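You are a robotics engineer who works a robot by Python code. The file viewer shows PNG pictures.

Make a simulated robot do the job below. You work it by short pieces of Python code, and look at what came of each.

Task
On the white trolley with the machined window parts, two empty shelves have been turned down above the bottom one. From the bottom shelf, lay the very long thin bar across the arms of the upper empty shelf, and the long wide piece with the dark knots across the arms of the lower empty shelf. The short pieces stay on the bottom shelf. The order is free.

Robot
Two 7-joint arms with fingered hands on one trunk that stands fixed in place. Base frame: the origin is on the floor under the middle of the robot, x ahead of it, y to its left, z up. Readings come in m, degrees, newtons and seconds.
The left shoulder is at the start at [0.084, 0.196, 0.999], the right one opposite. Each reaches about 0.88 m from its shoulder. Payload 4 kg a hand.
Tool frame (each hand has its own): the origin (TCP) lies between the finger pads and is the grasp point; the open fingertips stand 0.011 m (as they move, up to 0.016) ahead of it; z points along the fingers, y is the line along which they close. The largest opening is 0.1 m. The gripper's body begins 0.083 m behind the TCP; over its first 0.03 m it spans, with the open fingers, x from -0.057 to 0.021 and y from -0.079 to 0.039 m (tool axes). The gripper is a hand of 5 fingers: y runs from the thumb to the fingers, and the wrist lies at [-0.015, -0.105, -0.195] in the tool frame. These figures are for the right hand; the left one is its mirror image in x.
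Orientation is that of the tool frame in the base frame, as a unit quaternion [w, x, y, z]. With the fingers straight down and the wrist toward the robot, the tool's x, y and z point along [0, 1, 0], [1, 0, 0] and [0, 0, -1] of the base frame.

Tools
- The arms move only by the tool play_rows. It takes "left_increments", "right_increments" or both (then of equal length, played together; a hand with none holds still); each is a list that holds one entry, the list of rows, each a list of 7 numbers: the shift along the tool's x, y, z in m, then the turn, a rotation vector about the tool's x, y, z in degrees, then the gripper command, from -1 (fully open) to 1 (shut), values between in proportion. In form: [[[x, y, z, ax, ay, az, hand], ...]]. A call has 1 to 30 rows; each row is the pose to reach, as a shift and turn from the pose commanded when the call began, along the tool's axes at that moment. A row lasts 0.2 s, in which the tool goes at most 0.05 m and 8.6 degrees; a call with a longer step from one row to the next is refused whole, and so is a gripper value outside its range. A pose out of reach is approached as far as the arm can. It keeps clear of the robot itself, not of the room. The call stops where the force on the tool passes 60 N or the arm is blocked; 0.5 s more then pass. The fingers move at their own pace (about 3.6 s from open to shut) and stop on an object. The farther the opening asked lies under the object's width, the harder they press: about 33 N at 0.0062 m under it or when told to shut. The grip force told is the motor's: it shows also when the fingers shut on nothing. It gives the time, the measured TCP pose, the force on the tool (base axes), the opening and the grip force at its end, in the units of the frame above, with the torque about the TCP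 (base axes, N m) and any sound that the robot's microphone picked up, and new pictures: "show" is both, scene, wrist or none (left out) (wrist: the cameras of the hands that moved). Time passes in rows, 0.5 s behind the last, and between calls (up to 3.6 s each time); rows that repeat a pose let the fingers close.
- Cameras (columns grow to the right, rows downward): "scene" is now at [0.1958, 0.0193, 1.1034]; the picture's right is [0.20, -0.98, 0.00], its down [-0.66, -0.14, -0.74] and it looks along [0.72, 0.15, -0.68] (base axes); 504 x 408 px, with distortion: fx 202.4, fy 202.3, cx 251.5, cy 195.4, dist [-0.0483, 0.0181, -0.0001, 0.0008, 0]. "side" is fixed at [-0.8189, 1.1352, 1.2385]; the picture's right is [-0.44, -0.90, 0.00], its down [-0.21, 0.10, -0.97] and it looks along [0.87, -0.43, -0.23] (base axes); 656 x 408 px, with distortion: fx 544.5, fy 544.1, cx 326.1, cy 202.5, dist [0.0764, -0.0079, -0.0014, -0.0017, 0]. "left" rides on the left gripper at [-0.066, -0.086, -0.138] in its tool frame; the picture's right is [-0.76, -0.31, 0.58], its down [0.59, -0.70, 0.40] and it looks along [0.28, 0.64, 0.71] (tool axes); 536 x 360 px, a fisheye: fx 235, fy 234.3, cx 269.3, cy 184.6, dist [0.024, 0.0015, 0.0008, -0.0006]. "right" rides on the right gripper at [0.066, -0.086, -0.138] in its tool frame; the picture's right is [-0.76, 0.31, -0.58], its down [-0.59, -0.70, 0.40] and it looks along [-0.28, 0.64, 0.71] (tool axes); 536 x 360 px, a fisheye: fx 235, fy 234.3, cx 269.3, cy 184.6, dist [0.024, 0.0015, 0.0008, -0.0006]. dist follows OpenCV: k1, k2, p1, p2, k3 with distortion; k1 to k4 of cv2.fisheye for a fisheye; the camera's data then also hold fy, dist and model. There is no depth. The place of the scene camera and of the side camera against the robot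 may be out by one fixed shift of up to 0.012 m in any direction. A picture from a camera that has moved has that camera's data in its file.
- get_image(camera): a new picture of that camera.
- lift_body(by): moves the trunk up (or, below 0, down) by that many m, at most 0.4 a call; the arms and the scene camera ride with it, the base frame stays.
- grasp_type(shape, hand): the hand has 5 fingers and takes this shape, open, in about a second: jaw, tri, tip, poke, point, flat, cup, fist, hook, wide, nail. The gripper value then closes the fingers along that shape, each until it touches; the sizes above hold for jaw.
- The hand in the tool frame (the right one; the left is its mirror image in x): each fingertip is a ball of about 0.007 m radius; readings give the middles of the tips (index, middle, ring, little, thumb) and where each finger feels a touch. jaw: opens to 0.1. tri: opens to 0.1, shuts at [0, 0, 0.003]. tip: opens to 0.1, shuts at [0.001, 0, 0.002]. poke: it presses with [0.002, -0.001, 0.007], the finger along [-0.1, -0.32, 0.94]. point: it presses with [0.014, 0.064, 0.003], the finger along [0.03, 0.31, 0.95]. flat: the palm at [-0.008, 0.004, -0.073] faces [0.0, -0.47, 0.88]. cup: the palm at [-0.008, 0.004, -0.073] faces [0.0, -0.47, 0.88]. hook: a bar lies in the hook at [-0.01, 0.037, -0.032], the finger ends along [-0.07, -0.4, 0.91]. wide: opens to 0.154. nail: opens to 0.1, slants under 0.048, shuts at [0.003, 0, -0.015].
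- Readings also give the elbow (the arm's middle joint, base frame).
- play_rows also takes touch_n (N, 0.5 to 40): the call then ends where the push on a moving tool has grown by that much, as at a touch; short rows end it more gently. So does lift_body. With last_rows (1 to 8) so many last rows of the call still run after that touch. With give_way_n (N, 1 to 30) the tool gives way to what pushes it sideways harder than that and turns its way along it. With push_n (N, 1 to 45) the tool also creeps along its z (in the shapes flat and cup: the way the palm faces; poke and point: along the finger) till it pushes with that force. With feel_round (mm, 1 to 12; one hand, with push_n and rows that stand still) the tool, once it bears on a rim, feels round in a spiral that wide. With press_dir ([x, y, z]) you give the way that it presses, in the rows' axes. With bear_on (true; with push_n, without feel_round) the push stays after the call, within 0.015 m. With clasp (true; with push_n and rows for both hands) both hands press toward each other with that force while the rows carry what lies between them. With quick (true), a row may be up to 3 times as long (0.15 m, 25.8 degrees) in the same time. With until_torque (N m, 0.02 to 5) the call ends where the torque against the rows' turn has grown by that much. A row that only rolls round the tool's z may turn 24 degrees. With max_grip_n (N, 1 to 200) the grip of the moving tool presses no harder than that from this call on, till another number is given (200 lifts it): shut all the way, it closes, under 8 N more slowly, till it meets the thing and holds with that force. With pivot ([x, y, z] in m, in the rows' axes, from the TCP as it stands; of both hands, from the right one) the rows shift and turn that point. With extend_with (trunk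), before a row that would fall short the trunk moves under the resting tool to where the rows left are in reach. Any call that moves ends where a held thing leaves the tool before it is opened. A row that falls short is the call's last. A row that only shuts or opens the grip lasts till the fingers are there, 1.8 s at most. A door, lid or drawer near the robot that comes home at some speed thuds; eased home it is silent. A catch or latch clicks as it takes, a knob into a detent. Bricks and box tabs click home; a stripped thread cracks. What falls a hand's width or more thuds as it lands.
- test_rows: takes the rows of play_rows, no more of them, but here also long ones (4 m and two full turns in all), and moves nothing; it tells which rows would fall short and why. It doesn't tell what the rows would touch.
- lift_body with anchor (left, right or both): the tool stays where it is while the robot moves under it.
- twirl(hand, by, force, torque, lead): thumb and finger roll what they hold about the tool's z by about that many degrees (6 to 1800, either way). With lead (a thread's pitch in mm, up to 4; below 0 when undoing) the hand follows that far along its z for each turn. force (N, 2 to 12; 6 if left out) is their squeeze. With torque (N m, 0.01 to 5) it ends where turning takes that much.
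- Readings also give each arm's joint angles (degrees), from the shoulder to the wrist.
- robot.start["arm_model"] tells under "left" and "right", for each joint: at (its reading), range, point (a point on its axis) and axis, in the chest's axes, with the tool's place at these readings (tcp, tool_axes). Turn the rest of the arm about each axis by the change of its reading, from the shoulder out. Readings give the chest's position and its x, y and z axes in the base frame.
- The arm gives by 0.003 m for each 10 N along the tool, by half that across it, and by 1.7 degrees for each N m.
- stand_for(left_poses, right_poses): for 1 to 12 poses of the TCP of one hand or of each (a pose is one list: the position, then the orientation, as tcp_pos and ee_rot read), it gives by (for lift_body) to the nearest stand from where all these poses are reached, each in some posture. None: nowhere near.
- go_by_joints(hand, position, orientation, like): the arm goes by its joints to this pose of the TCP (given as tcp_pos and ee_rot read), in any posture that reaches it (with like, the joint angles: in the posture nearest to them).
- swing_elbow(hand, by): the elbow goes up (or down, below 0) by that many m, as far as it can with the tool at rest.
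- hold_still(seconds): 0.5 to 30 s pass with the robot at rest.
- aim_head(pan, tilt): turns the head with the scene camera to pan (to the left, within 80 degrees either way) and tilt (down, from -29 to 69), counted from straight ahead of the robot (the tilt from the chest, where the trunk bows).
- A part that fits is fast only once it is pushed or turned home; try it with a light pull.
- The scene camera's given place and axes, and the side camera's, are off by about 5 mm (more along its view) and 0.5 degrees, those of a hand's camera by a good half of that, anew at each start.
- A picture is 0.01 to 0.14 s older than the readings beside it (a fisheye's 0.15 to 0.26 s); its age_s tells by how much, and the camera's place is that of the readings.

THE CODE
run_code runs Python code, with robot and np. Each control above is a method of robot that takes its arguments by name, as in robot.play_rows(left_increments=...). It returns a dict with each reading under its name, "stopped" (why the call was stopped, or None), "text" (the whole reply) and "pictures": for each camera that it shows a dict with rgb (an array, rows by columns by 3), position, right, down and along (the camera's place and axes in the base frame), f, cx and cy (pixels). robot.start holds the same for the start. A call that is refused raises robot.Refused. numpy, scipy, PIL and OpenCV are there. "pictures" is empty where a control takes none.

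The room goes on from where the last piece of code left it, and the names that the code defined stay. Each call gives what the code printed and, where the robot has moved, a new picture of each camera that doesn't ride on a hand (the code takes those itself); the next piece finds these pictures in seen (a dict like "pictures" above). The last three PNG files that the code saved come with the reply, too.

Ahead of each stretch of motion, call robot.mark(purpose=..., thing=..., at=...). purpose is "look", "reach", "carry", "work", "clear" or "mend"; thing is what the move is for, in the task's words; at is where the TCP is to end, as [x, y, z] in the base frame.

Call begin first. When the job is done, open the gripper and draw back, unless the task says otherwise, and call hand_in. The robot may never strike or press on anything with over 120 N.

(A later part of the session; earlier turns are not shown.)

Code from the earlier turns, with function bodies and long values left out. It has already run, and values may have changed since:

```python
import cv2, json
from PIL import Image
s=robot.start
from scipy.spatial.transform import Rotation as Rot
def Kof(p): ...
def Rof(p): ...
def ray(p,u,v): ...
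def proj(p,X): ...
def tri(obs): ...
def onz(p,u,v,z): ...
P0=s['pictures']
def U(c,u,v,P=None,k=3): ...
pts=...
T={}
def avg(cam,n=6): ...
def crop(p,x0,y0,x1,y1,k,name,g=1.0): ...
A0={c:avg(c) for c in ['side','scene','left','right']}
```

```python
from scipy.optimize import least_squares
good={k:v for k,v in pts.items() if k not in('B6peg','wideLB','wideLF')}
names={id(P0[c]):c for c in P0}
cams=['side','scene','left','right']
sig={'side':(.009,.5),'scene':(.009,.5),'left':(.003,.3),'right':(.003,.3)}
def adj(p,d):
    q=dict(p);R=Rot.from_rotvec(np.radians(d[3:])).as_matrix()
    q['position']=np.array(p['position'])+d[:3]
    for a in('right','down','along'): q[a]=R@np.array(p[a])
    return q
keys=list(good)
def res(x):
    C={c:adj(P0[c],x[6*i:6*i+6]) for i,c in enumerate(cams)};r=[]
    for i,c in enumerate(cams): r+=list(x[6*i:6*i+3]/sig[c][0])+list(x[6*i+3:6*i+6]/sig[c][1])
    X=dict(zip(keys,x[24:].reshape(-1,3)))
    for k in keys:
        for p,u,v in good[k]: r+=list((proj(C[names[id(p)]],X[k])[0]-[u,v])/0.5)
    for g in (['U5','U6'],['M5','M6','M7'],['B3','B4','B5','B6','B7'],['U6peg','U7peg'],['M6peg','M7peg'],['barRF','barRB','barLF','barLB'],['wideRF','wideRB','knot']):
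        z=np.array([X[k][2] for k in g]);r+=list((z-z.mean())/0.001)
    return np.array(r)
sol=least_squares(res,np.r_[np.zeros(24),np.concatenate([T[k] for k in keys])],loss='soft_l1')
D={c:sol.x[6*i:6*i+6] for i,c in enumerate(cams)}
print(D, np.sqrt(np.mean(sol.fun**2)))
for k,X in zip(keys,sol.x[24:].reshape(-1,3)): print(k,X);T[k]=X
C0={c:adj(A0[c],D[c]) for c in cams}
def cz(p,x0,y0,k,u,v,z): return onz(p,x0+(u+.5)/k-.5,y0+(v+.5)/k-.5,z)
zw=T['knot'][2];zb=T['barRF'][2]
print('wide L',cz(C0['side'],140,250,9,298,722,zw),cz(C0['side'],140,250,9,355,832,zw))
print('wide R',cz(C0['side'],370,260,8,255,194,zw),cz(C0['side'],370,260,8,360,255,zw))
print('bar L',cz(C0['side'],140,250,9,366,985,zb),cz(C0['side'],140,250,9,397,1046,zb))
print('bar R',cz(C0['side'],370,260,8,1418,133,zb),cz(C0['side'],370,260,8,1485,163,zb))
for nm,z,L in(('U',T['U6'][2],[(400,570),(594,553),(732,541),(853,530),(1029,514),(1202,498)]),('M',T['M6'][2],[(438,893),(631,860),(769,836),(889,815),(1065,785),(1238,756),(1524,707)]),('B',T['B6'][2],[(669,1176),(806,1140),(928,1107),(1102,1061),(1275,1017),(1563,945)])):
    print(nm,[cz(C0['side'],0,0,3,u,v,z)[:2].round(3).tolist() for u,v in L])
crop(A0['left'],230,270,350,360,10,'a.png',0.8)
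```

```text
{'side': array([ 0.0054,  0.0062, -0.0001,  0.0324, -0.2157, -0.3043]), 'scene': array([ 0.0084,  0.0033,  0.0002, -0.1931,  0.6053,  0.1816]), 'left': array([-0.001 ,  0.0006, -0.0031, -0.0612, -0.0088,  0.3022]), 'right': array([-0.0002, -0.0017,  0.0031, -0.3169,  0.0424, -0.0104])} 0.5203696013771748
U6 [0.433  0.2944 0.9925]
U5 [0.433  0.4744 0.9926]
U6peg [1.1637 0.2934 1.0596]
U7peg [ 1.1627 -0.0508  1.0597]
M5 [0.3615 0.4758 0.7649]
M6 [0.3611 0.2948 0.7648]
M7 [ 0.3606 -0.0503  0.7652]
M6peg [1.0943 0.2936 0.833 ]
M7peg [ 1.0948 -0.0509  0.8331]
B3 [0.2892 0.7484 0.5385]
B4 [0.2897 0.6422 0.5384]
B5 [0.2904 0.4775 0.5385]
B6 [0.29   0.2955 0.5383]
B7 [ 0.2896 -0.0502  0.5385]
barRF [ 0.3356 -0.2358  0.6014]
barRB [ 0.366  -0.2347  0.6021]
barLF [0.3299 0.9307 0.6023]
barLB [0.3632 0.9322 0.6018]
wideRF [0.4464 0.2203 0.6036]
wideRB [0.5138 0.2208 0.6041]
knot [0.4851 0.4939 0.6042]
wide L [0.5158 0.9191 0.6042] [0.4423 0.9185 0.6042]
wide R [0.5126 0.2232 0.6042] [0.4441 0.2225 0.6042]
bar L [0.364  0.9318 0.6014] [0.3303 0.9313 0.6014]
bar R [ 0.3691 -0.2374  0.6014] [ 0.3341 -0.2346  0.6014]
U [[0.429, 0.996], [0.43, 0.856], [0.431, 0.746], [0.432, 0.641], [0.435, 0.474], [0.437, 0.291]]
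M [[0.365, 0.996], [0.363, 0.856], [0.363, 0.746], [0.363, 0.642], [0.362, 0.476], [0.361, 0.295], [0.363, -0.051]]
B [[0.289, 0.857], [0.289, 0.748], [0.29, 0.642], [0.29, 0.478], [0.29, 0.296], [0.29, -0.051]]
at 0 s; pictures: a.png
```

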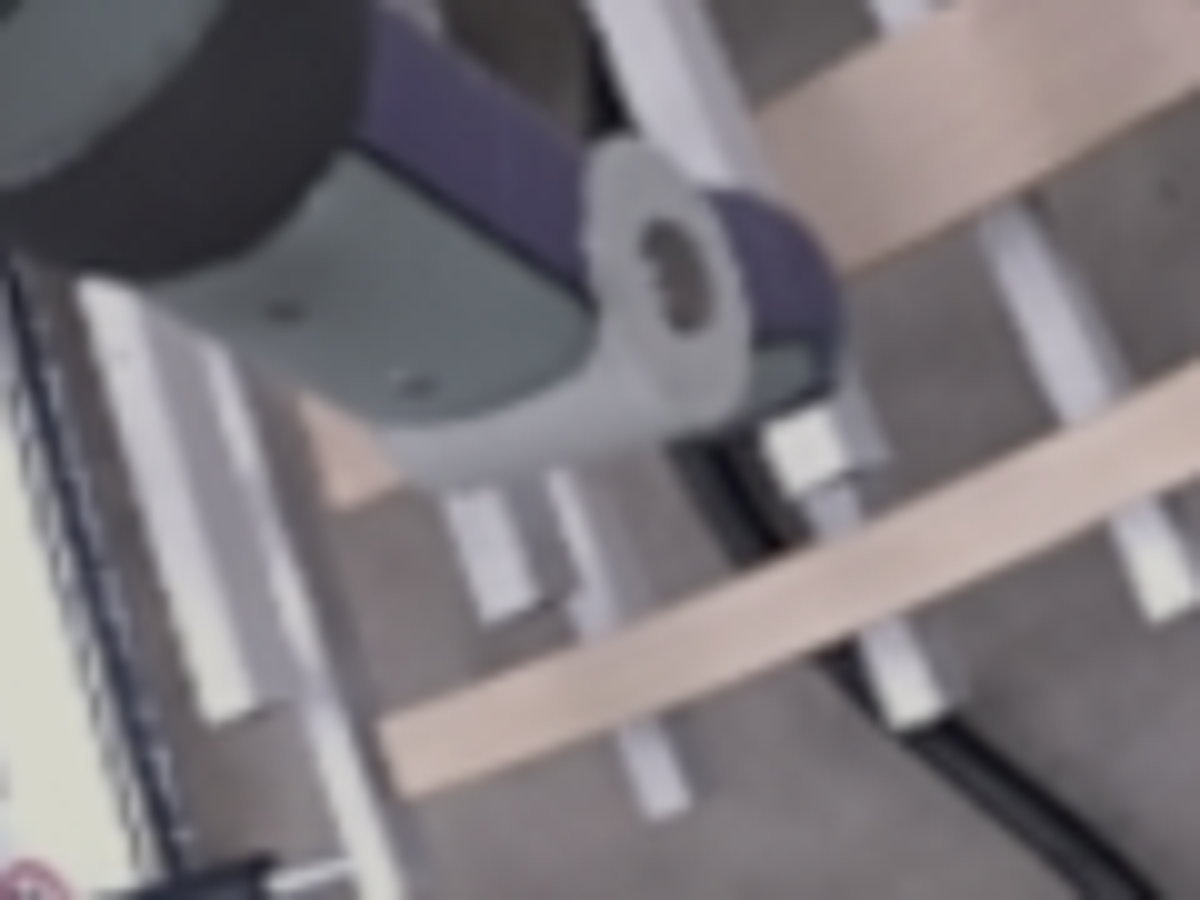

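```python
AM=s['arm_model']
def chest(r): return np.array(r['chest position']),np.array(r['chest axes']).T
def rodr(a,t):
    K=np.array([[0,-a[2],a[1]],[a[2],0,-a[0]],[-a[1],a[0],0]]);return np.eye(3)+np.sin(t)*K+(1-np.cos(t))*K@K
def fk(h,q,ch):
    m=AM[h];R=ch[1].copy();t=ch[0].copy();Ps=[];As=[]
    for i in range(7):
        p=np.array(m['point'][i]);a=np.array(m['axis'][i]);a=a/np.linalg.norm(a)
        Ps.append(R@p+t);As.append(R@a)
        Ri=rodr(a,np.radians(q[i]-m['at'][i]));t=t+R@(p-Ri@p);R=R@Ri
    return R@np.array(m['tcp'])+t,R@np.array(m['tool_axes']).T,np.array(Ps),np.array(As)
def q2R(q): return Rot.from_quat([q[1],q[2],q[3],q[0]]).as_matrix()
def R2q(R): q=Rot.from_matrix(R).as_quat();return [float(q[3]),float(q[0]),float(q[1]),float(q[2])]
RD=np.array([[0,1,0],[1,0,0],[0,0,-1.]]).T
def ik(h,p,R,ch,q0,it=60):
    q=np.array(q0,float);rg=np.array(AM[h]['range'])
    for _ in range(it):
        x,Rx,Ps,As=fk(h,q,ch)
        e=np.r_[p-x,0.3*Rot.from_matrix(R@Rx.T).as_rotvec()]
        if np.linalg.norm(e)<2e-4: break
        J=np.vstack([np.cross(As,x-Ps).T,0.3*As.T])
        for _2 in range(3):
            dq=np.degrees(J.T@np.linalg.solve(J@J.T+1e-4*np.eye(6),e))
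            bad=((q<=rg[:,0])&(dq<0))|((q>=rg[:,1])&(dq>0))
            if not bad.any():break
            J[:,bad]=0
        dq*=min(1,20/(np.abs(dq).max()+1e-9));q=np.clip(q+dq,rg[:,0],rg[:,1])
    return q,np.linalg.norm(e)
ch0=chest(s)
for h in('left','right'):
    x,R,Ps,As=fk(h,s[h+'_joint angles'],ch0);print(h,x);print(Ps)
    print(proj(C0['side'],Ps)*3)
# hip place from side picture
o,d=ray(C0['side'],1752/3,914/3)
for y in(0.0,0.05,0.08):print(o+d*(y-o[1])/d[1])
o,d=ray(C0['side'],1565/3,300/3)
for y in(0.0,0.05,0.08):print('head front',o+d*(y-o[1])/d[1])
o,d=ray(C0['side'],1635/3,650/3)
for y in(0.0,0.05,0.1):print('chest front',o+d*(y-o[1])/d[1])
qd=R2q(RD)
for yl,yr in((0.555,0.13),(0.555,-0.15),(0.385,-0.15)):
  for x,z in((0.349,0.573),(0.30,0.8),(0.35,1.06),(0.52,1.03)):
    r=robot.stand_for(left_poses=[[x,yl,z]+qd],right_poses=[[x,yr,z]+qd]);print(yl,yr,x,z,r['text'])
print(robot.stand_for(left_poses=[[0.479,0.567,0.575]+qd,[0.3,0.567,0.6]+qd,[0.3,0.567,0.84]+qd,[0.47,0.567,0.8]+qd])['text'])
```

```text
left [0.3799 0.4225 1.2464]
[[0.0843 0.1246 0.9988]
 [0.0843 0.1956 0.9989]
 [0.0722 0.2814 1.0545]
 [0.0656 0.472  1.2038]
 [0.128  0.4788 1.289 ]
 [0.2747 0.4374 1.4412]
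 [0.3078 0.4374 1.3974]]
[[1640.0972  537.5649]
 [1570.9398  545.6408]
 [1500.9195  483.2473]
 [1300.7637  277.3455]
 [1240.7159  143.7724]
 [1178.7632  -66.1531]
 [1152.7493    4.2717]]
right [0.4459 0.0703 1.2305]
[[ 0.0844 -0.1258  0.9988]
 [ 0.0844 -0.1968  0.9988]
 [ 0.1585 -0.2079  1.0694]
 [ 0.3252 -0.2061  1.245 ]
 [ 0.3457 -0.1291  1.3147]
 [ 0.3408  0.0555  1.4255]
 [ 0.3738  0.0554  1.3816]]
[[1862.6356  511.1015]
 [1920.474   504.2146]
 [1858.4647  411.9553]
 [1717.9234  209.3757]
 [1648.3276  132.5583]
 [1510.0584   -5.4538]
 [1478.4403   52.9029]]
[0.0486 0.     0.6765]
[0.0109 0.05   0.7011]
[-0.0118  0.08    0.7159]
head front [0.3019 0.     1.168 ]
head front [0.253  0.05   1.1711]
head front [0.2237 0.08   1.173 ]
chest front [0.1886 0.     0.8696]
chest front [0.1447 0.05   0.8858]
chest front [0.1008 0.1    0.902 ]
0.555 0.13 0.349 0.573 by: 0.0
0.555 0.13 0.3 0.8 by: 0.0
0.555 0.13 0.35 1.06 by: 0.0
0.555 0.13 0.52 1.03 by: 0.1
0.555 -0.15 0.349 0.573 by: 0.0
0.555 -0.15 0.3 0.8 by: 0.3
0.555 -0.15 0.35 1.06 by: 0.0
0.555 -0.15 0.52 1.03 by: 0.1
0.385 -0.15 0.349 0.573 by: 0.0
0.385 -0.15 0.3 0.8 by: 0.3
0.385 -0.15 0.35 1.06 by: 0.0
0.385 -0.15 0.52 1.03 by: 0.0
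by: 0.0
at 0 s; pictures: scene, side
```

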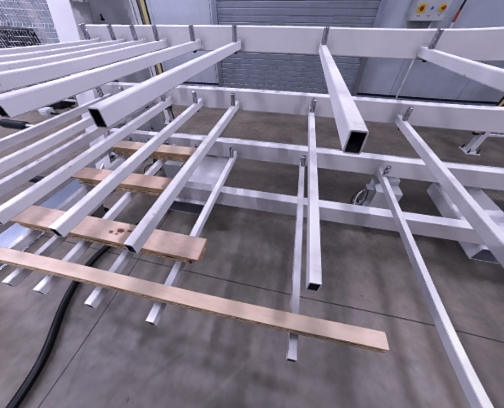

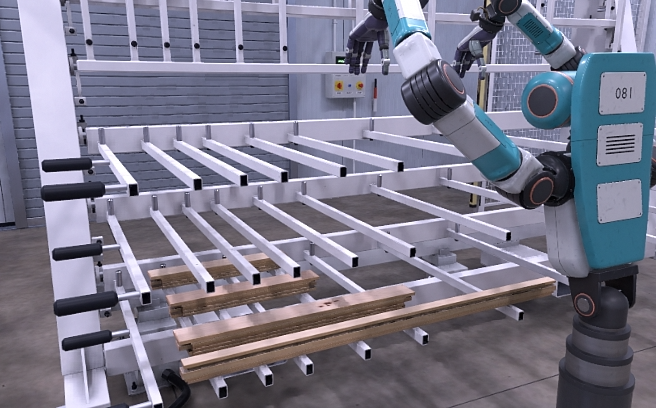

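```python
from scipy.interpolate import PchipInterpolator, CubicSpline
from scipy.spatial.transform import Slerp
ARMY=[0.997,0.857,0.747,0.642,0.476,0.295,-0.05,-0.395,-0.74]
SH={'B':(0.289,0.5385),'M':(0.361,0.765),'U':(0.433,0.9925)}
BOX={f'{k}{i+1}':(np.array([x,y-.01,z-.015]),np.array([x+.78,y+.01,z+.015])) for k,(x,z) in SH.items() for i,y in enumerate(ARMY)}
LO=np.array([b[0] for b in BOX.values()]);HI=np.array([b[1] for b in BOX.values()]);BN=list(BOX)
def dist(P,r):
    P=np.atleast_2d(P);d=np.linalg.norm(np.maximum(np.maximum(LO[None]-P[:,None],P[:,None]-HI[None]),0),axis=2)-r
    i=np.unravel_index(d.argmin(),d.shape);return round(float(d[i]),3),BN[i[1]]
def clear(h,q,ch):
    x,R,Ps,As=fk(h,q,ch);m=1 if h=='right' else -1;t=np.linspace(0,1,15)[:,None]
    W=lambda a:x+(np.atleast_2d(a)*[m,1,1])@R.T
    cam=np.array([0.066,-0.086,-0.138])-0.015*np.array([-0.28,0.64,0.71])
    return dict(up=dist(Ps[1]+t*(Ps[3]-Ps[1]),.06),fore=dist(Ps[3]+t*(Ps[5]-Ps[3]),.045),
      palm=dist(W(np.array([-.015,-.105,-.195])*(1-t)+t*np.array([-.015,0,-.085])),.042),cam=dist(W(cam),.027),
      fing=dist(W([[a,b,c] for a in(.015,-.017,-.05) for b,c in((.058,0),(.05,-.04),(.025,-.075))]+[[0,-.058,0],[0.005,-.06,-.04]]),.009))
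def chz(dz): return (np.array([0,0,1.0028+dz]),np.eye(3)) if dz>0.01 else ch0
def tilt(a): return Rot.from_rotvec([0,-np.radians(a),0]).as_matrix()@RD
rng=np.random.default_rng(0)
def allik(h,p,R,ch,n=60):
    rg=np.array(AM[h]['range']);out=[]
    for _ in range(n):
        q0=rng.uniform(rg[:,0],rg[:,1]);q0[5]=-abs(q0[5])
        q,e=ik(h,np.array(p),R,ch,q0)
        if e<5e-4 and q[5]<0:
            el=fk(h,q,ch)[2][3]
            if all(np.linalg.norm(el-o[1])>0.06 for o in out): out.append((q,el))
    return sorted(out,key=lambda o:o[1][2])
for h,p,R,dz in (('left',[.348,.545,.572],RD,.1),('right',[.35,-.14,.572],RD,.1),('right',[.30,-.14,.62],RD,.1),('left',[.479,.567,.576],tilt(15),.1),('left',[.53,.545,1.03],RD,.5)):
    print(h,p,dz)
    for q,el in allik(h,p,R,chz(dz)): print('  ',q.round(),el.round(2),clear(h,q,chz(dz)))
```

```text
left [0.348, 0.545, 0.572] 0.1
   [  8.  11.  59.  80.  31. -76. -63.] [0.08 0.29 0.78] {'up': (0.218, 'M6'), 'fore': (0.093, 'M4'), 'palm': (0.061, 'M4'), 'cam': (0.085, 'M5'), 'fing': (0.032, 'B4')}
   [ -6.  22.  40.  80.  47. -63. -47.] [0.01 0.35 0.79] {'up': (0.294, 'M6'), 'fore': (0.093, 'M4'), 'palm': (0.061, 'M4'), 'cam': (0.086, 'M5'), 'fing': (0.032, 'B4')}
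   [-14.  33.  28.  80.  57. -52. -37.] [-0.02  0.4   0.83] {'up': (0.332, 'M6'), 'fore': (0.093, 'M4'), 'palm': (0.061, 'M4'), 'cam': (0.086, 'M5'), 'fing': (0.032, 'B4')}
   [-20.  46.  15.  80.  67. -40. -27.] [-0.04  0.45  0.87] {'up': (0.347, 'M5'), 'fore': (0.093, 'M4'), 'palm': (0.061, 'M4'), 'cam': (0.085, 'M5'), 'fing': (0.032, 'B4')}
   [  65.   15.  128.   80.  -32.  -75. -125.] [0.31 0.31 0.95] {'up': (0.07, 'U6'), 'fore': (0.062, 'M5'), 'palm': (0.061, 'M4'), 'cam': (0.085, 'M5'), 'fing': (0.032, 'B4')}
   [170. 105. 145.  80.  87.  -7.  -9.] [0.03 0.52 1.  ] {'up': (0.341, 'M5'), 'fore': (0.093, 'M4'), 'palm': (0.061, 'M4'), 'cam': (0.085, 'M5'), 'fing': (0.032, 'B4')}
   [  78.   27.  146.   80.  -47.  -63. -141.] [0.3  0.37 1.01] {'up': (0.085, 'U6'), 'fore': (0.072, 'M5'), 'palm': (0.061, 'M4'), 'cam': (0.086, 'M5'), 'fing': (0.032, 'B4')}
right [0.35, -0.14, 0.572] 0.1
   [-19.   7. -13. 115.  -7. -59.  17.] [-0.06 -0.23  0.77] {'up': (0.38, 'M7'), 'fore': (0.105, 'M7'), 'palm': (0.077, 'M7'), 'cam': (0.084, 'M7'), 'fing': (0.059, 'B7')}
   [-21.  -4.  -4. 115.  -7. -58.   2.] [-0.07 -0.17  0.77] {'up': (0.373, 'M7'), 'fore': (0.105, 'M7'), 'palm': (0.077, 'M7'), 'cam': (0.084, 'M7'), 'fing': (0.059, 'B7')}
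   [-15.  20. -23. 115.  -8. -61.  33.] [-0.04 -0.3   0.78] {'up': (0.345, 'M8'), 'fore': (0.105, 'M7'), 'palm': (0.077, 'M7'), 'cam': (0.084, 'M7'), 'fing': (0.059, 'B7')}
   [-20. -23.  10. 115.  -5. -55. -22.] [-0.06 -0.07  0.79] {'up': (0.353, 'M7'), 'fore': (0.105, 'M7'), 'palm': (0.077, 'M7'), 'cam': (0.084, 'M7'), 'fing': (0.059, 'B7')}
   [  0.  39. -47. 115.  -6. -64.  61.] [ 0.04 -0.39  0.82] {'up': (0.263, 'M8'), 'fore': (0.105, 'M7'), 'palm': (0.077, 'M7'), 'cam': (0.084, 'M7'), 'fing': (0.059, 'B7')}
   [ 15.  46. -67. 115.  -5. -65.  76.] [ 0.1  -0.42  0.86] {'up': (0.213, 'M8'), 'fore': (0.105, 'M7'), 'palm': (0.077, 'M7'), 'cam': (0.084, 'M7'), 'fing': (0.059, 'B7')}
   [  61.   42. -125.  115.   -0.  -67.  115.] [ 0.25 -0.41  0.96] {'up': (0.125, 'U8'), 'fore': (0.105, 'M7'), 'palm': (0.077, 'M7'), 'cam': (0.084, 'M7'), 'fing': (0.059, 'B7')}
   [  76.   31. -145.  115.    2.  -67.  134.] [ 0.31 -0.36  1.  ] {'up': (0.068, 'U8'), 'fore': (0.083, 'U8'), 'palm': (0.077, 'M7'), 'cam': (0.084, 'M7'), 'fing': (0.059, 'B7')}
right [0.3, -0.14, 0.62] 0.1
   [-25.  16. -18. 129.  -9. -66.  26.] [-0.1  -0.28  0.79] {'up': (0.386, 'U7'), 'fore': (0.15, 'M7'), 'palm': (0.08, 'M7'), 'cam': (0.13, 'M7'), 'fing': (0.083, 'M7')}
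   [-30. -21.   4. 129.  -5. -61. -18.] [-0.11 -0.08  0.81] {'up': (0.386, 'U7'), 'fore': (0.15, 'M7'), 'palm': (0.08, 'M7'), 'cam': (0.13, 'M7'), 'fing': (0.083, 'M7')}
   [170. 140. 139. 129.  -9. -71.  57.] [-0.01 -0.4   0.83] {'up': (0.31, 'M8'), 'fore': (0.15, 'M7'), 'palm': (0.08, 'M7'), 'cam': (0.13, 'M7'), 'fing': (0.083, 'M7')}
   [ 12.  51. -68. 129.  -8. -74.  78.] [ 0.08 -0.45  0.87] {'up': (0.239, 'M8'), 'fore': (0.15, 'M7'), 'palm': (0.08, 'M7'), 'cam': (0.13, 'M7'), 'fing': (0.083, 'M7')}
   [  49.   52. -110.  129.   -4.  -77.  103.] [ 0.19 -0.45  0.94] {'up': (0.178, 'M8'), 'fore': (0.15, 'M7'), 'palm': (0.08, 'M7'), 'cam': (0.13, 'M7'), 'fing': (0.083, 'M7')}
   [  64.   46. -129.  129.   -2.  -77.  116.] [ 0.24 -0.43  0.98] {'up': (0.131, 'U8'), 'fore': (0.146, 'U8'), 'palm': (0.08, 'M7'), 'cam': (0.13, 'M7'), 'fing': (0.083, 'M7')}
   [  77.   36. -144.  129.    0.  -78.  131.] [ 0.29 -0.38  1.01] {'up': (0.079, 'U8'), 'fore': (0.094, 'U8'), 'palm': (0.08, 'M7'), 'cam': (0.13, 'M7'), 'fing': (0.083, 'M7')}
left [0.479, 0.567, 0.576] 0.1
   [ 21.  18.  56.  55.  42. -58. -75.] [0.15 0.33 0.81] {'up': (0.153, 'M6'), 'fore': (0.017, 'M4'), 'palm': (0.016, 'M4'), 'cam': (0.031, 'M5'), 'fing': (0.031, 'B4')}
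   [  9.  32.  25.  55.  69. -43. -61.] [0.09 0.39 0.83] {'up': (0.225, 'M5'), 'fore': (0.017, 'M4'), 'palm': (0.016, 'M4'), 'cam': (0.031, 'M5'), 'fing': (0.031, 'B4')}
   [ 36.  13.  84.  55.  18. -67. -91.] [0.22 0.3  0.84] {'up': (0.097, 'M6'), 'fore': (0.017, 'M4'), 'palm': (0.016, 'M4'), 'cam': (0.031, 'M5'), 'fing': (0.031, 'B4')}
   [  6.  47.  -5.  55.  98. -26. -58.] [0.07 0.44 0.87] {'up': (0.243, 'M5'), 'fore': (0.017, 'M4'), 'palm': (0.016, 'M4'), 'cam': (0.031, 'M5'), 'fing': (0.031, 'B4')}
   [  51.   15.  109.   55.   -4.  -69. -107.] [0.27 0.31 0.89] {'up': (0.086, 'M6'), 'fore': (0.01, 'M5'), 'palm': (0.016, 'M4'), 'cam': (0.031, 'M5'), 'fing': (0.031, 'B4')}
   [  68.   27.  146.   55.  -36.  -61. -130.] [0.29 0.37 0.97] {'up': (0.1, 'U6'), 'fore': (0.017, 'M5'), 'palm': (0.016, 'M4'), 'cam': (0.031, 'M5'), 'fing': (0.031, 'B4')}
   [  38.   65.  -87.   55. -134.  -15. -136.] [0.13 0.49 0.97] {'up': (0.241, 'M5'), 'fore': (0.017, 'M4'), 'palm': (0.016, 'M4'), 'cam': (0.031, 'M5'), 'fing': (0.031, 'B4')}
   [  68.   58. -147.   55.  -87.  -32. -152.] [0.19 0.48 1.01] {'up': (0.179, 'U5'), 'fore': (0.017, 'M4'), 'palm': (0.016, 'M4'), 'cam': (0.031, 'M5'), 'fing': (0.031, 'B4')}
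left [0.53, 0.545, 1.03] 0.5
   [ 29.  22.  38.  56.  25. -66. -48.] [0.19 0.34 1.24] {'up': (0.28, 'U6'), 'fore': (0.183, 'U5'), 'palm': (0.087, 'U4'), 'cam': (0.144, 'U5'), 'fing': (0.034, 'U4')}
   [ 42.  13.  66.  56.   0. -69. -67.] [0.25 0.3  1.27] {'up': (0.258, 'U6'), 'fore': (0.183, 'U5'), 'palm': (0.087, 'U4'), 'cam': (0.144, 'U5'), 'fing': (0.034, 'U4')}
   [ 21.  41.   1.  56.  54. -52. -29.] [0.14 0.42 1.27] {'up': (0.337, 'U5'), 'fore': (0.184, 'U4'), 'palm': (0.087, 'U4'), 'cam': (0.144, 'U5'), 'fing': (0.034, 'U4')}
   [ 28.  56. -35.  56.  78. -37. -20.] [0.14 0.47 1.33] {'up': (0.378, 'U5'), 'fore': (0.184, 'U4'), 'palm': (0.087, 'U4'), 'cam': (0.144, 'U5'), 'fing': (0.034, 'U4')}
   [ 72.  14. 120.  56. -45. -57. -99.] [0.33 0.3  1.39] {'up': (0.335, 'U6'), 'fore': (0.184, 'U4'), 'palm': (0.087, 'U4'), 'cam': (0.144, 'U5'), 'fing': (0.034, 'U4')}
   [  62.   63. -102.   56.  121.  -17.  -27.] [0.18 0.49 1.41] {'up': (0.419, 'U5'), 'fore': (0.184, 'U4'), 'palm': (0.087, 'U4'), 'cam': (0.144, 'U5'), 'fing': (0.034, 'U4')}
   [  84.   25.  147.   56.  -68.  -43. -111.] [0.32 0.35 1.44] {'up': (0.393, 'U6'), 'fore': (0.184, 'U4'), 'palm': (0.087, 'U4'), 'cam': (0.144, 'U5'), 'fing': (0.034, 'U4')}
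   [  83.   56. -146.   56. -161.  -12.  -81.] [0.22 0.47 1.45] {'up': (0.433, 'U5'), 'fore': (0.184, 'U4'), 'palm': (0.087, 'U4'), 'cam': (0.144, 'U5'), 'fing': (0.034, 'U4')}
at 0 s; pictures: none, as the robot has not moved
```

```python
cmd={h:(np.array(s[h+'_tcp_pos']),RD.copy()) for h in('left','right')}
grip={'left':-1.,'right':-1.}
last=s
def ease(n,a=0.25):
    t=(np.arange(n)+.5)/n;v=np.minimum(1,np.minimum(t,1-t)/a);v=np.sin(v*np.pi/2);return np.cumsum(v)/v.sum()
def path(p0,R0,wps,n,a=0.25):
    P=[np.array(p0,float)];Rs=[R0]
    for w in wps:
        if isinstance(w,tuple): P.append(np.array(w[0],float));Rs.append(w[1])
        else: P.append(np.array(w,float));Rs.append(Rs[-1])
    P=np.array(P);V=np.array([Rot.from_matrix(R@R0.T).as_rotvec() for R in Rs])
    d=np.r_[0,np.cumsum(np.maximum(np.linalg.norm(np.diff(P,axis=0),axis=1),.33*np.linalg.norm(np.diff(V,axis=0),axis=1))+1e-6)]
    f=PchipInterpolator(d,np.c_[P,V]);Y=f(ease(n,a)*d[-1])
    return [(y[:3],Rot.from_rotvec(y[3:]).as_matrix()@R0) for y in Y]
def torows(h,poses,g=None):
    p0,R0=cmd[h];n=len(poses)
    gs=np.full(n,grip[h]) if g is None else (np.full(n,g) if np.isscalar(g) else g)
    return [[float(v) for v in np.r_[R0.T@(p-p0),np.degrees(Rot.from_matrix(R0.T@R).as_rotvec()),gg]] for (p,R),gg in zip(poses,gs)]
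def sim(h,poses,q,ch,every=2):
    for i,(p,R) in enumerate(poses):
        q,e=ik(h,p,R,ch,q);c=clear(h,q,ch);k=min(c,key=lambda k:c[k][0])
        if i%every==0 or i==len(poses)-1: print(i,p.round(3),q.round(),fk(h,q,ch)[2][3].round(2),round(e,3),k,c[k])
    return q
WL=[[.33,.51,1.08],[.32,.543,.86],[.34,.545,.72],[.348,.545,.655]]
WR=[[.43,-.12,1.17],[.41,-.21,1.03],[.41,-.22,.86],[.375,-.17,.72],[.35,-.14,.655]]
for dz in(.12,):
  for h,W in(('left',WL),('right',WR)):
    q=np.array(s[h+'_joint angles'])
    for f in np.linspace(0,1,8):
        ch=(ch0[0]*(1-f)+chz(dz)[0]*f,Rot.from_rotvec([0,np.radians(12.4)*(1-f),0]).as_matrix());q,e=ik(h,*cmd[h],ch,q)
    print(h,dz,q.round());sim(h,path(*cmd[h],W,28),q,chz(dz))
print(robot.test_rows(left_increments=[torows('left',path(*cmd['left'],WL,28))],right_increments=[torows('right',path(*cmd['right'],WR,28))])['text'])
```

```text
left 0.12 [ 13. 112.  24.  99. 110. -85.  18.]
0 [0.378 0.427 1.243] [ 13. 112.  24.  99. 109. -85.  18.] [0.02 0.51 1.26] 0.0 fing (0.227, 'U5')
2 [0.37  0.44  1.224] [ 18. 107.  21. 102. 106. -88.  17.] [0.01 0.52 1.24] 0.0 fing (0.208, 'U5')
4 [0.356 0.463 1.189] [ 29.  93.  16. 105.  96. -97.  17.] [0.03 0.54 1.16] 0.0 fing (0.174, 'U5')
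6 [0.342 0.487 1.144] [  29.   73.   30.  109.   80. -115.   11.] [0.08 0.53 1.06] 0.0 fing (0.132, 'U5')
8 [0.332 0.506 1.096] [  13.   67.   44.  112.   76. -115.    6.] [0.07 0.52 1.01] 0.0 fing (0.089, 'U5')
10 [0.327 0.518 1.045] [   8.   58.   49.  114.   70. -114.   -1.] [0.06 0.5  0.97] 0.0 fing (0.054, 'U5')
12 [0.324 0.529 0.992] [   3.   51.   52.  115.   64. -112.   -7.] [0.05 0.48 0.93] 0.0 fing (0.049, 'U5')
14 [0.321 0.537 0.937] [  -2.   44.   54.  115.   60. -107.  -14.] [0.03 0.45 0.89] 0.0 fing (0.062, 'U5')
16 [0.32  0.542 0.883] [  -6.   38.   53.  114.   56. -101.  -19.] [0.01 0.43 0.87] 0.0 fing (0.083, 'U4')
18 [0.322 0.544 0.829] [ -8.  33.  52. 111.  53. -95. -24.] [-0.    0.41  0.85] 0.0 fing (0.053, 'M4')
20 [0.33  0.545 0.775] [ -9.  30.  49. 106.  50. -88. -29.] [-0.01  0.39  0.84] 0.0 fing (0.028, 'M4')
22 [0.34  0.545 0.723] [ -9.  27.  46. 100.  48. -81. -34.] [-0.    0.37  0.83] 0.0 fing (0.028, 'M4')
24 [0.345 0.545 0.681] [ -8.  25.  44.  95.  47. -75. -37.] [-0.    0.36  0.82] 0.0 fing (0.028, 'M4')
26 [0.348 0.545 0.658] [ -8.  24.  43.  91.  46. -72. -40.] [0.   0.35 0.82] 0.0 palm (0.032, 'M4')
27 [0.348 0.545 0.655] [ -7.  24.  42.  91.  46. -72. -40.] [0.   0.35 0.82] 0.0 palm (0.032, 'M4')
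right 0.12 [ 123.   12.  -76.   90.   86. -103.   77.]
0 [0.445 0.067 1.232] [ 123.   13.  -76.   91.   86. -103.   77.] [ 0.3  -0.24  1.31] 0.0 fing (0.222, 'U7')
2 [0.444 0.034 1.229] [ 122.   18.  -76.   96.   86. -103.   77.] [ 0.3  -0.27  1.31] 0.0 fing (0.214, 'U7')
4 [ 0.44  -0.021  1.217] [ 120.   27.  -75.  104.   87. -103.   75.] [ 0.29 -0.33  1.29] 0.0 fing (0.201, 'U7')
6 [ 0.435 -0.081  1.193] [ 118.   38.  -74.  112.   87. -102.   73.] [ 0.27 -0.38  1.26] 0.0 fing (0.177, 'U7')
8 [ 0.428 -0.13   1.162] [ 114.   47.  -74.  119.   86. -100.   70.] [ 0.25 -0.43  1.24] 0.0 fing (0.155, 'U7')
10 [ 0.418 -0.176  1.111] [109.  58. -75. 128.  82. -95.  68.] [ 0.21 -0.47  1.2 ] 0.0 fing (0.136, 'U7')
12 [ 0.411 -0.207  1.047] [102.  67. -79. 135.  75. -89.  67.] [ 0.18 -0.5   1.16] 0.0 fing (0.125, 'U8')
14 [ 0.41  -0.215  0.983] [ 95.  71. -84. 138.  65. -82.  69.] [ 0.16 -0.51  1.14] 0.0 fing (0.111, 'U8')
16 [ 0.41  -0.219  0.915] [ 87.  72. -90. 139.  53. -76.  72.] [ 0.15 -0.51  1.12] 0.0 fing (0.107, 'U8')
18 [ 0.41  -0.219  0.849] [ 79.  71. -95. 137.  40. -70.  76.] [ 0.16 -0.51  1.09] 0.0 palm (0.116, 'U8')
20 [ 0.397 -0.201  0.786] [  71.   67. -100.  135.   27.  -69.   84.] [ 0.17 -0.5   1.06] 0.0 fing (0.117, 'M7')
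22 [ 0.377 -0.173  0.728] [  63.   60. -103.  132.   16.  -71.   92.] [ 0.19 -0.48  1.03] 0.0 fing (0.089, 'M7')
24 [ 0.362 -0.153  0.683] [  57.   55. -105.  129.    8.  -72.   96.] [ 0.2  -0.46  1.  ] 0.0 palm (0.066, 'M7')
26 [ 0.351 -0.142  0.658] [  54.   51. -106.  126.    4.  -73.   99.] [ 0.21 -0.45  0.98] 0.0 palm (0.055, 'M7')
27 [ 0.35  -0.14   0.655] [  54.   51. -107.  126.    4.  -73.   99.] [ 0.21 -0.45  0.98] 0.0 palm (0.054, 'M7')
right hand would fall short: row 17, 18, 19, 20, 21, 22, 23, 24, 25, 26, 27, 28 (row 17: joint 4 at its end (1 is at the shoulder); short by 0.024 m and 0.0 degrees; the last pose is in reach with the trunk moved by 0.05 m; with extend_with the robot looks for a place from which the rows are in reach)
left fingertips at the last pose, as now bent (base frame): [[0.403, 0.537, 0.656], [0.405, 0.554, 0.652], [0.406, 0.571, 0.656], [0.401, 0.586, 0.677], [0.29, 0.543, 0.653]]
right fingertips at the last pose, as now bent (base frame): [[0.404, -0.134, 0.654], [0.406, -0.151, 0.65], [0.406, -0.168, 0.654], [0.402, -0.183, 0.675], [0.291, -0.14, 0.651]]
at 0 s; pictures: scene, side
```

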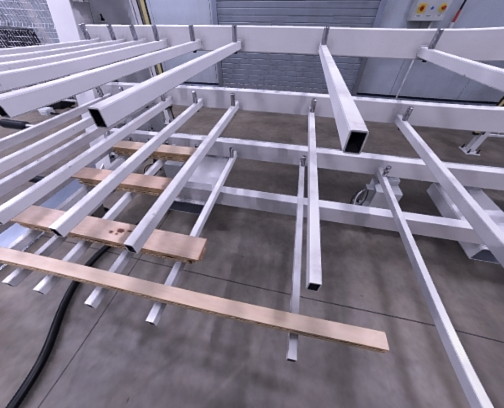

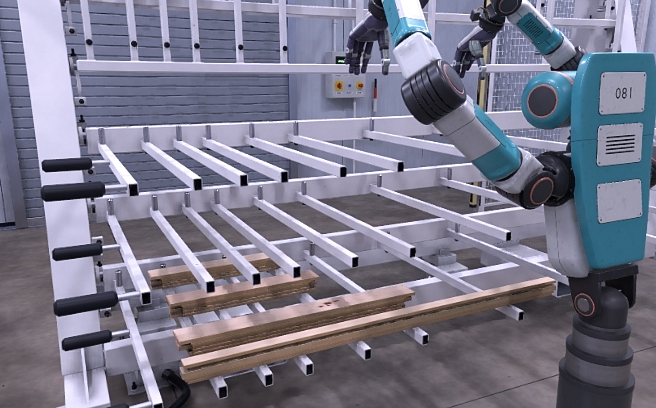

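```python
def rep(r,hs=('left','right')):
    global last;last=r
    print('t',r.get('t'),'stopped',r['stopped'],'chest',r.get('chest position'),r.get('trunk travel left (down, up)'))
    for h in hs:
        print(h,r[h+'_tcp_pos'],'rot',np.degrees(Rot.from_matrix(q2R(r[h+'_ee_rot'])@RD.T).as_rotvec()).round(1),'F',r[h+'_force'],'T',r[h+'_torque'],'open',r[h+'_opening'],r[h+'_grip_force'],'q',r[h+'_joint angles'],'el',r[h+'_elbow'])
    known=set(s.keys())
    for k in r:
        if k not in known: print(' ',k,r[k])
robot.mark(purpose='reach',thing='the very long thin bar',at=[0.348,0.545,0.571])
r=robot.lift_body(by=0.11,anchor='both');print(r['text']);last=r
WL=[[.335,.52,1.08],[.325,.543,.86],[.34,.545,.72],[.348,.545,.655]]
WR=[[.44,-.12,1.17],[.425,-.21,1.03],[.42,-.22,.86],[.375,-.17,.72],[.35,-.14,.655]]
pl=path(*cmd['left'],WL,30);pr=path(*cmd['right'],WR,30)
print(robot.test_rows(left_increments=[torows('left',pl)],right_increments=[torows('right',pr)])['text'])
```

```text
t: 2.4
left_tcp_pos: [0.3794, 0.4254, 1.2454]
left_ee_rot: [-0.001, 0.707, 0.707, -0.001]
left_force: [0.7, 0.2, 0.3]
left_torque: [0.02, 0.04, -0.03]
left_opening: 0.0998
left_grip_force: 0.0
left_shape: jaw
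left_fingertips: [[-0.0065, 0.0551, -0.0002], [0.0114, 0.0565, 0.0049], [0.0282, 0.0576, -0.0002], [0.0426, 0.0528, -0.0212], [-0.0008, -0.058, 0.0025]]
left_joint angles: [24.6, 109.6, 25.9, 101.3, 109.3, -91.9, 19.2]
left_elbow: [0.0411, 0.5149, 1.2418]
right_tcp_pos: [0.4467, 0.0711, 1.2302]
right_ee_rot: [0.0, 0.707, 0.707, -0.001]
right_force: [-0.3, -0.6, 0.3]
right_torque: [0.01, 0.02, 0.04]
right_opening: 0.0999
right_grip_force: 0.0
right_shape: jaw
right_fingertips: [[0.006, 0.0543, 0.0], [-0.0107, 0.0565, 0.004], [-0.0284, 0.0569, -0.0001], [-0.0439, 0.0538, -0.0203], [-0.0002, -0.0582, 0.0027]]
right_joint angles: [130.1, 11.9, -72.3, 93.9, 87.6, -107.2, 81.1]
right_elbow: [0.3352, -0.2403, 1.3059]
trunk travel left (down, up): [-0.31, 0.437]
chest position: [0.0347, 0.0009, 1.1125]
chest axes: [[0.9933, 0.0001, -0.1155], [-0.0001, 1.0, -0.0001], [0.1155, 0.0001, 0.9933]]
head pan, tilt: [11.6, 42.7]
every row is in reach
left fingertips at the last pose, as now bent (base frame): [[0.403, 0.537, 0.656], [0.405, 0.554, 0.652], [0.406, 0.571, 0.656], [0.401, 0.586, 0.677], [0.29, 0.543, 0.653]]
right fingertips at the last pose, as now bent (base frame): [[0.404, -0.134, 0.654], [0.406, -0.151, 0.65], [0.406, -0.168, 0.654], [0.402, -0.183, 0.675], [0.291, -0.14, 0.651]]
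at 2 s; pictures: scene, side
```

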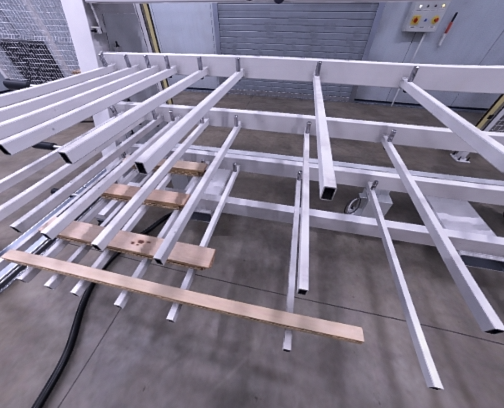

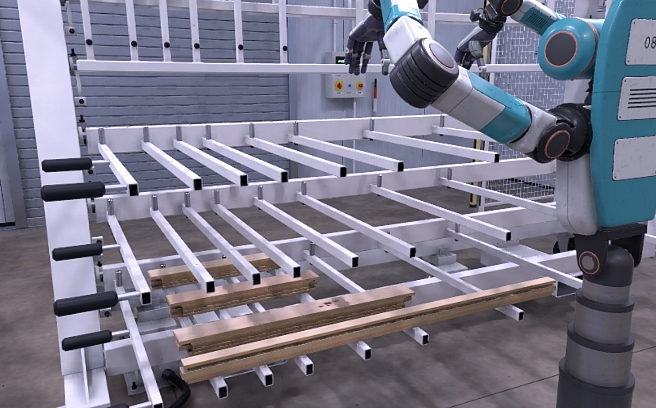

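```python
def edges(lo,hi):
    E=[]
    for ax in range(3):
        o=[i for i in range(3) if i!=ax]
        for a in(lo,hi):
            for b in(lo,hi):
                p=np.zeros(3);p[o[0]]=a[o[0]];p[o[1]]=b[o[1]];q=p.copy();p[ax]=lo[ax];q[ax]=hi[ax];E.append((p,q))
    return E
def overlay(p,boxes,name,k=3,roi=None,marks=()):
    im=cv2.resize(p['rgb'],None,fx=k,fy=k,interpolation=cv2.INTER_CUBIC)
    for (lo,hi),col in boxes:
        for a,b in edges(lo,hi):
            X=a+np.linspace(0,1,60)[:,None]*(b-a);c=(X-p['position'])@Rof(p).T
            ok=c[:,2]/np.linalg.norm(c,axis=1)>(0.3 if p['model']=='fisheye' else 0.5)
            if ok.sum()>1: cv2.polylines(im,[(((proj(p,X[ok])+.5)*k-.5)*8).round().astype(np.int32)],False,col,1,cv2.LINE_AA,3)
    for X in marks: cv2.circle(im,tuple(int(v) for v in ((proj(p,X)[0]+.5)*k)),4,(255,255,0),1)
    if roi: im=im[roi[1]*k:roi[3]*k,roi[0]*k:roi[2]*k]
    Image.fromarray(im).save(name)
BAR=(np.array([.332,-.235,.5535]),np.array([.366,.932,.602]));WIDE=(np.array([.444,.221,.5535]),np.array([.514,.919,.604]))
sc=adj(seen['scene'],D['scene'])
overlay(sc,[(b,(0,200,0)) for b in BOX.values()]+[(BAR,(255,0,0)),(WIDE,(255,0,0))],'a.png')
for h,pp in(('left',pl),('right',pr)): sim(h,pp,last[h+'_joint angles'],chest(last),3)
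```

```text
0 [0.379 0.427 1.244] [ 25. 109.  26. 102. 109. -92.  19.] [0.04 0.52 1.24] 0.0 fing (0.227, 'U5')
3 [0.367 0.451 1.214] [ 33.  99.  22. 105. 102. -99.  18.] [0.05 0.53 1.18] 0.0 fing (0.198, 'U5')
6 [0.349 0.49  1.157] [  28.   79.   39.  109.   86. -115.   12.] [0.09 0.54 1.07] 0.0 fing (0.143, 'U5')
9 [0.336 0.518 1.09 ] [   9.   68.   57.  113.   80. -115.    4.] [0.07 0.53 1.01] 0.0 fing (0.084, 'U5')
12 [0.33  0.53  1.018] [   4.   57.   59.  116.   72. -113.   -4.] [0.06 0.5  0.94] 0.0 fing (0.045, 'U5')
15 [0.327 0.539 0.941] [  -1.   46.   60.  118.   66. -108.  -12.] [0.04 0.46 0.89] 0.0 fing (0.059, 'U5')
18 [0.325 0.543 0.864] [  -6.   37.   58.  116.   60. -100.  -20.] [0.02 0.42 0.85] 0.0 fing (0.084, 'M4')
21 [0.331 0.544 0.788] [ -8.  30.  54. 112.  55. -91. -27.] [0.   0.39 0.83] 0.0 fing (0.029, 'M4')
24 [0.341 0.545 0.715] [ -7.  26.  49. 105.  51. -81. -34.] [0.   0.37 0.82] 0.0 fing (0.028, 'M4')
27 [0.347 0.545 0.665] [ -7.  23.  47.  98.  49. -75. -39.] [0.   0.35 0.81] 0.0 fing (0.029, 'M4')
29 [0.348 0.545 0.655] [ -6.  23.  46.  97.  49. -74. -40.] [0.01 0.35 0.81] 0.0 palm (0.032, 'M4')
0 [0.446 0.067 1.232] [ 130.   13.  -72.   94.   88. -107.   81.] [ 0.33 -0.24  1.31] 0.0 fing (0.222, 'U7')
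3 [0.445 0.015 1.226] [ 129.   21.  -71.  101.   89. -108.   80.] [ 0.33 -0.29  1.29] 0.0 fing (0.21, 'U7')
6 [ 0.443 -0.068  1.199] [ 125.   35.  -70.  113.   89. -107.   76.] [ 0.31 -0.37  1.26] 0.0 fing (0.183, 'U7')
9 [ 0.438 -0.139  1.155] [ 119.   49.  -69.  123.   88. -104.   72.] [ 0.28 -0.44  1.22] 0.0 fing (0.152, 'U7')
12 [ 0.428 -0.197  1.074] [110.  65. -71. 134.  81. -95.  68.] [ 0.22 -0.49  1.16] 0.0 fing (0.13, 'U7')
15 [ 0.423 -0.215  0.984] [ 99.  72. -77. 142.  68. -86.  69.] [ 0.19 -0.51  1.12] 0.0 fing (0.111, 'U8')
18 [ 0.421 -0.22   0.888] [ 87.  75. -86. 143.  49. -76.  73.] [ 0.17 -0.52  1.09] 0.0 fing (0.107, 'U8')
21 [ 0.406 -0.207  0.799] [ 76.  71. -95. 142.  29. -72.  82.] [ 0.18 -0.51  1.06] 0.0 cam (0.12, 'U7')
24 [ 0.375 -0.17   0.719] [  64.   62. -101.  139.   11.  -76.   93.] [ 0.21 -0.48  1.  ] 0.0 palm (0.085, 'M7')
27 [ 0.354 -0.145  0.666] [  57.   55. -104.  133.    2.  -77.   98.] [ 0.22 -0.46  0.97] 0.0 palm (0.059, 'M7')
29 [ 0.35  -0.14   0.655] [  56.   54. -105.  132.    0.  -77.   99.] [ 0.22 -0.45  0.96] 0.0 palm (0.054, 'M7')
at 2 s; pictures: a.png
```

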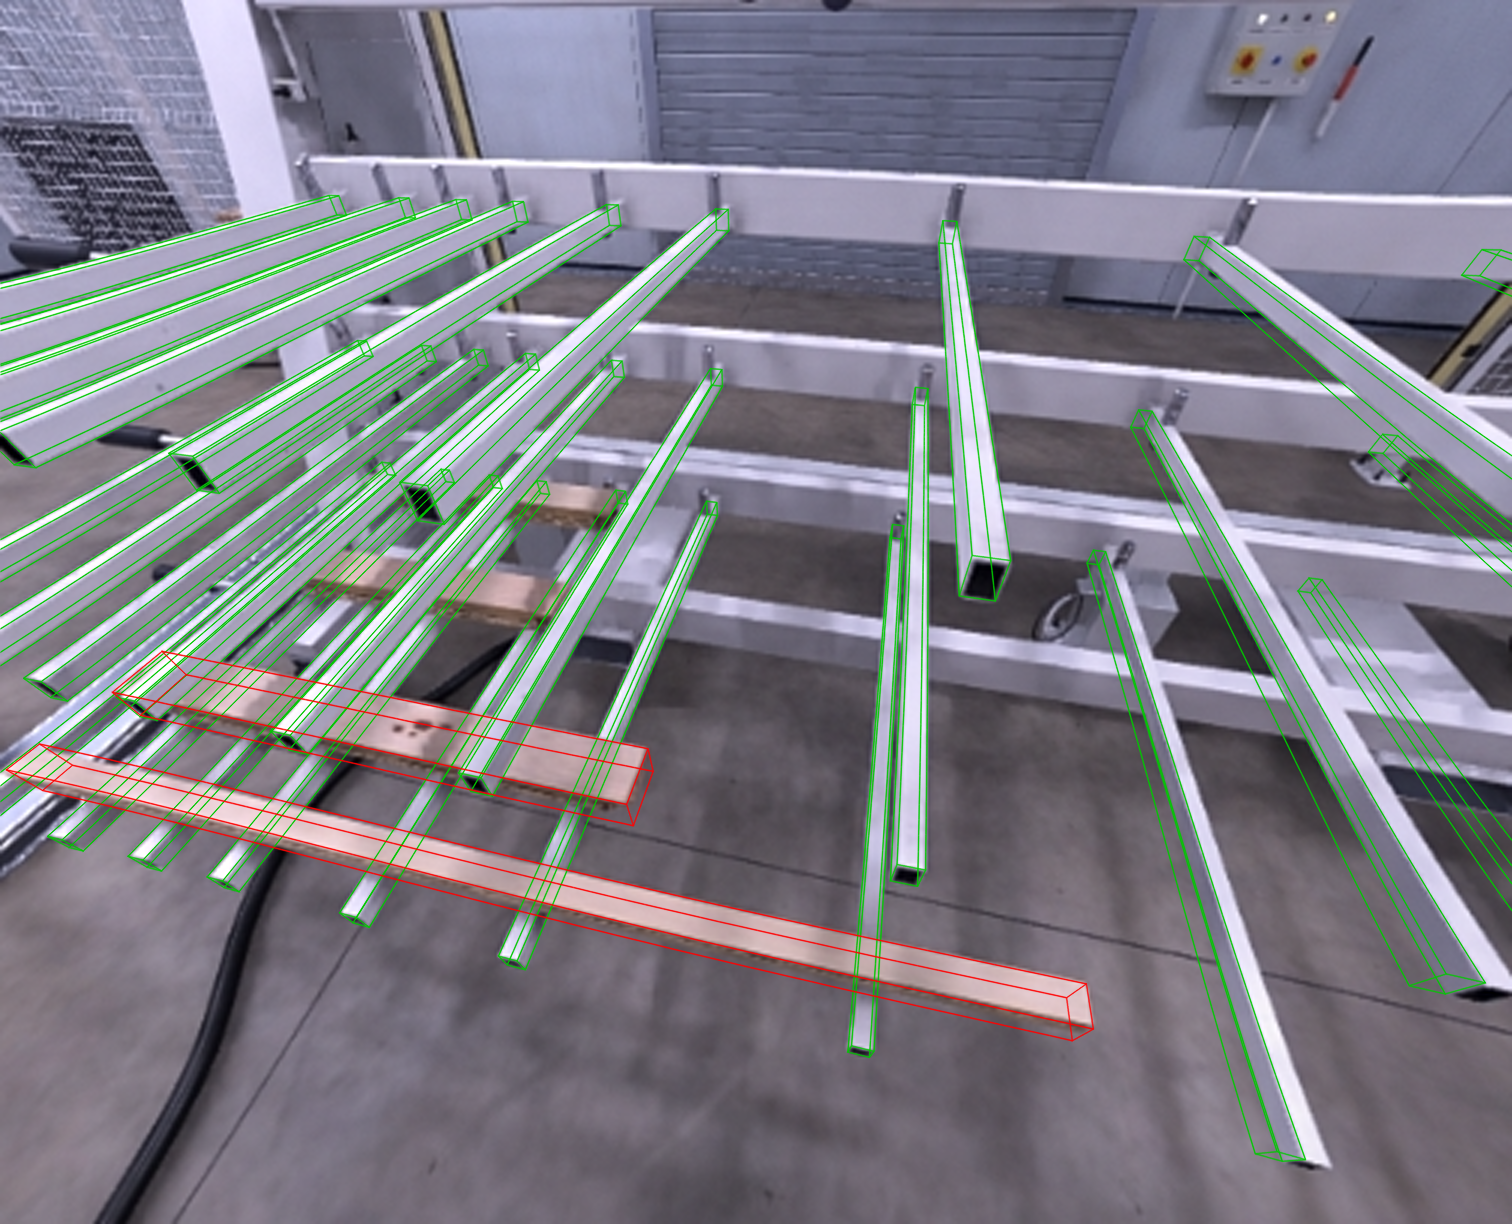

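```python
for k in 'BMU':
    for b in BOX[k+'8']: b[1]-=0.025
    BOX.pop(k+'9')
LO=np.array([b[0] for b in BOX.values()]);HI=np.array([b[1] for b in BOX.values()]);BN=list(BOX)
G=lambda w:1-w/0.05
def play(moves,gr=None,test=True,**kw):
    gr=gr or {};a={h+'_increments':[torows(h,p,gr.get(h))] for h,p in moves.items()}
    if test:
        t=robot.test_rows(**a)['text']
        if not t.startswith('every row is in reach'): print(t);raise RuntimeError('not in reach')
    r=robot.play_rows(**a,**kw)
    for h,p in moves.items():
        grip[h]=a[h+'_increments'][0][-1][6]
        cmd[h]=p[-1] if not r['stopped'] else (np.array(r[h+'_tcp_pos']),q2R(r[h+'_ee_rot']))
    rep(r,tuple(moves));return r
WR=[[.447,-.12,1.17],[.447,-.21,1.03],[.44,-.22,.86],[.385,-.17,.72],[.35,-.14,.655]]
pr=path(*cmd['right'],WR,30)
g=np.linspace(-1,G(.075),30)
robot.mark(purpose='reach',thing='the very long thin bar',at=[0.348,0.545,0.571])
r=play({'left':pl,'right':pr},{'left':g,'right':g},show='wrist')
def hadj(h,p):
    # camera correction carried in the camera's own axes
    R0=Rof(P0[h]).T;R1=Rof(p).T;M=R1@R0.T
    return adj(p,np.r_[M@D[h][:3],M@D[h][3:]])
H1={h:robot.get_image(camera=h)['pictures'][h] for h in('left','right')}
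for h in H1: overlay(hadj(h,H1[h]),[(b,(0,200,0)) for k,b in BOX.items() if k[0]=='B']+[(BAR,(255,0,0)),(WIDE,(255,0,0))],h+'.png')
```

```text
t 8.9 stopped None chest [0.0345, 0.0, 1.1134] [-0.31, 0.437]
left [0.3476, 0.5421, 0.6545] rot [0.  0.2 0. ] F [0.4, -0.7, -1.0] T [0.0, -0.01, 0.02] open 0.0723 0.1 q [-15.4, 31.7, 38.6, 96.7, 56.5, -63.5, -31.3] el [-0.0289, 0.3934, 0.8442]
right [0.349, -0.1402, 0.6541] rot [-0.1  0.1  0. ] F [-0.8, 0.2, 0.0] T [0.0, 0.02, 0.01] open 0.0756 0.1 q [62.4, 51.9, -112.6, 131.6, 0.7, -77.4, 103.5] el [0.2396, -0.45, 0.9706]
  left joints allow a turn about the tool's z of [160.0, -250.0]
  right joints allow a turn about the tool's z of [80.0, -70.0]
at 9 s; pictures: scene, side, left.png, right.png
```

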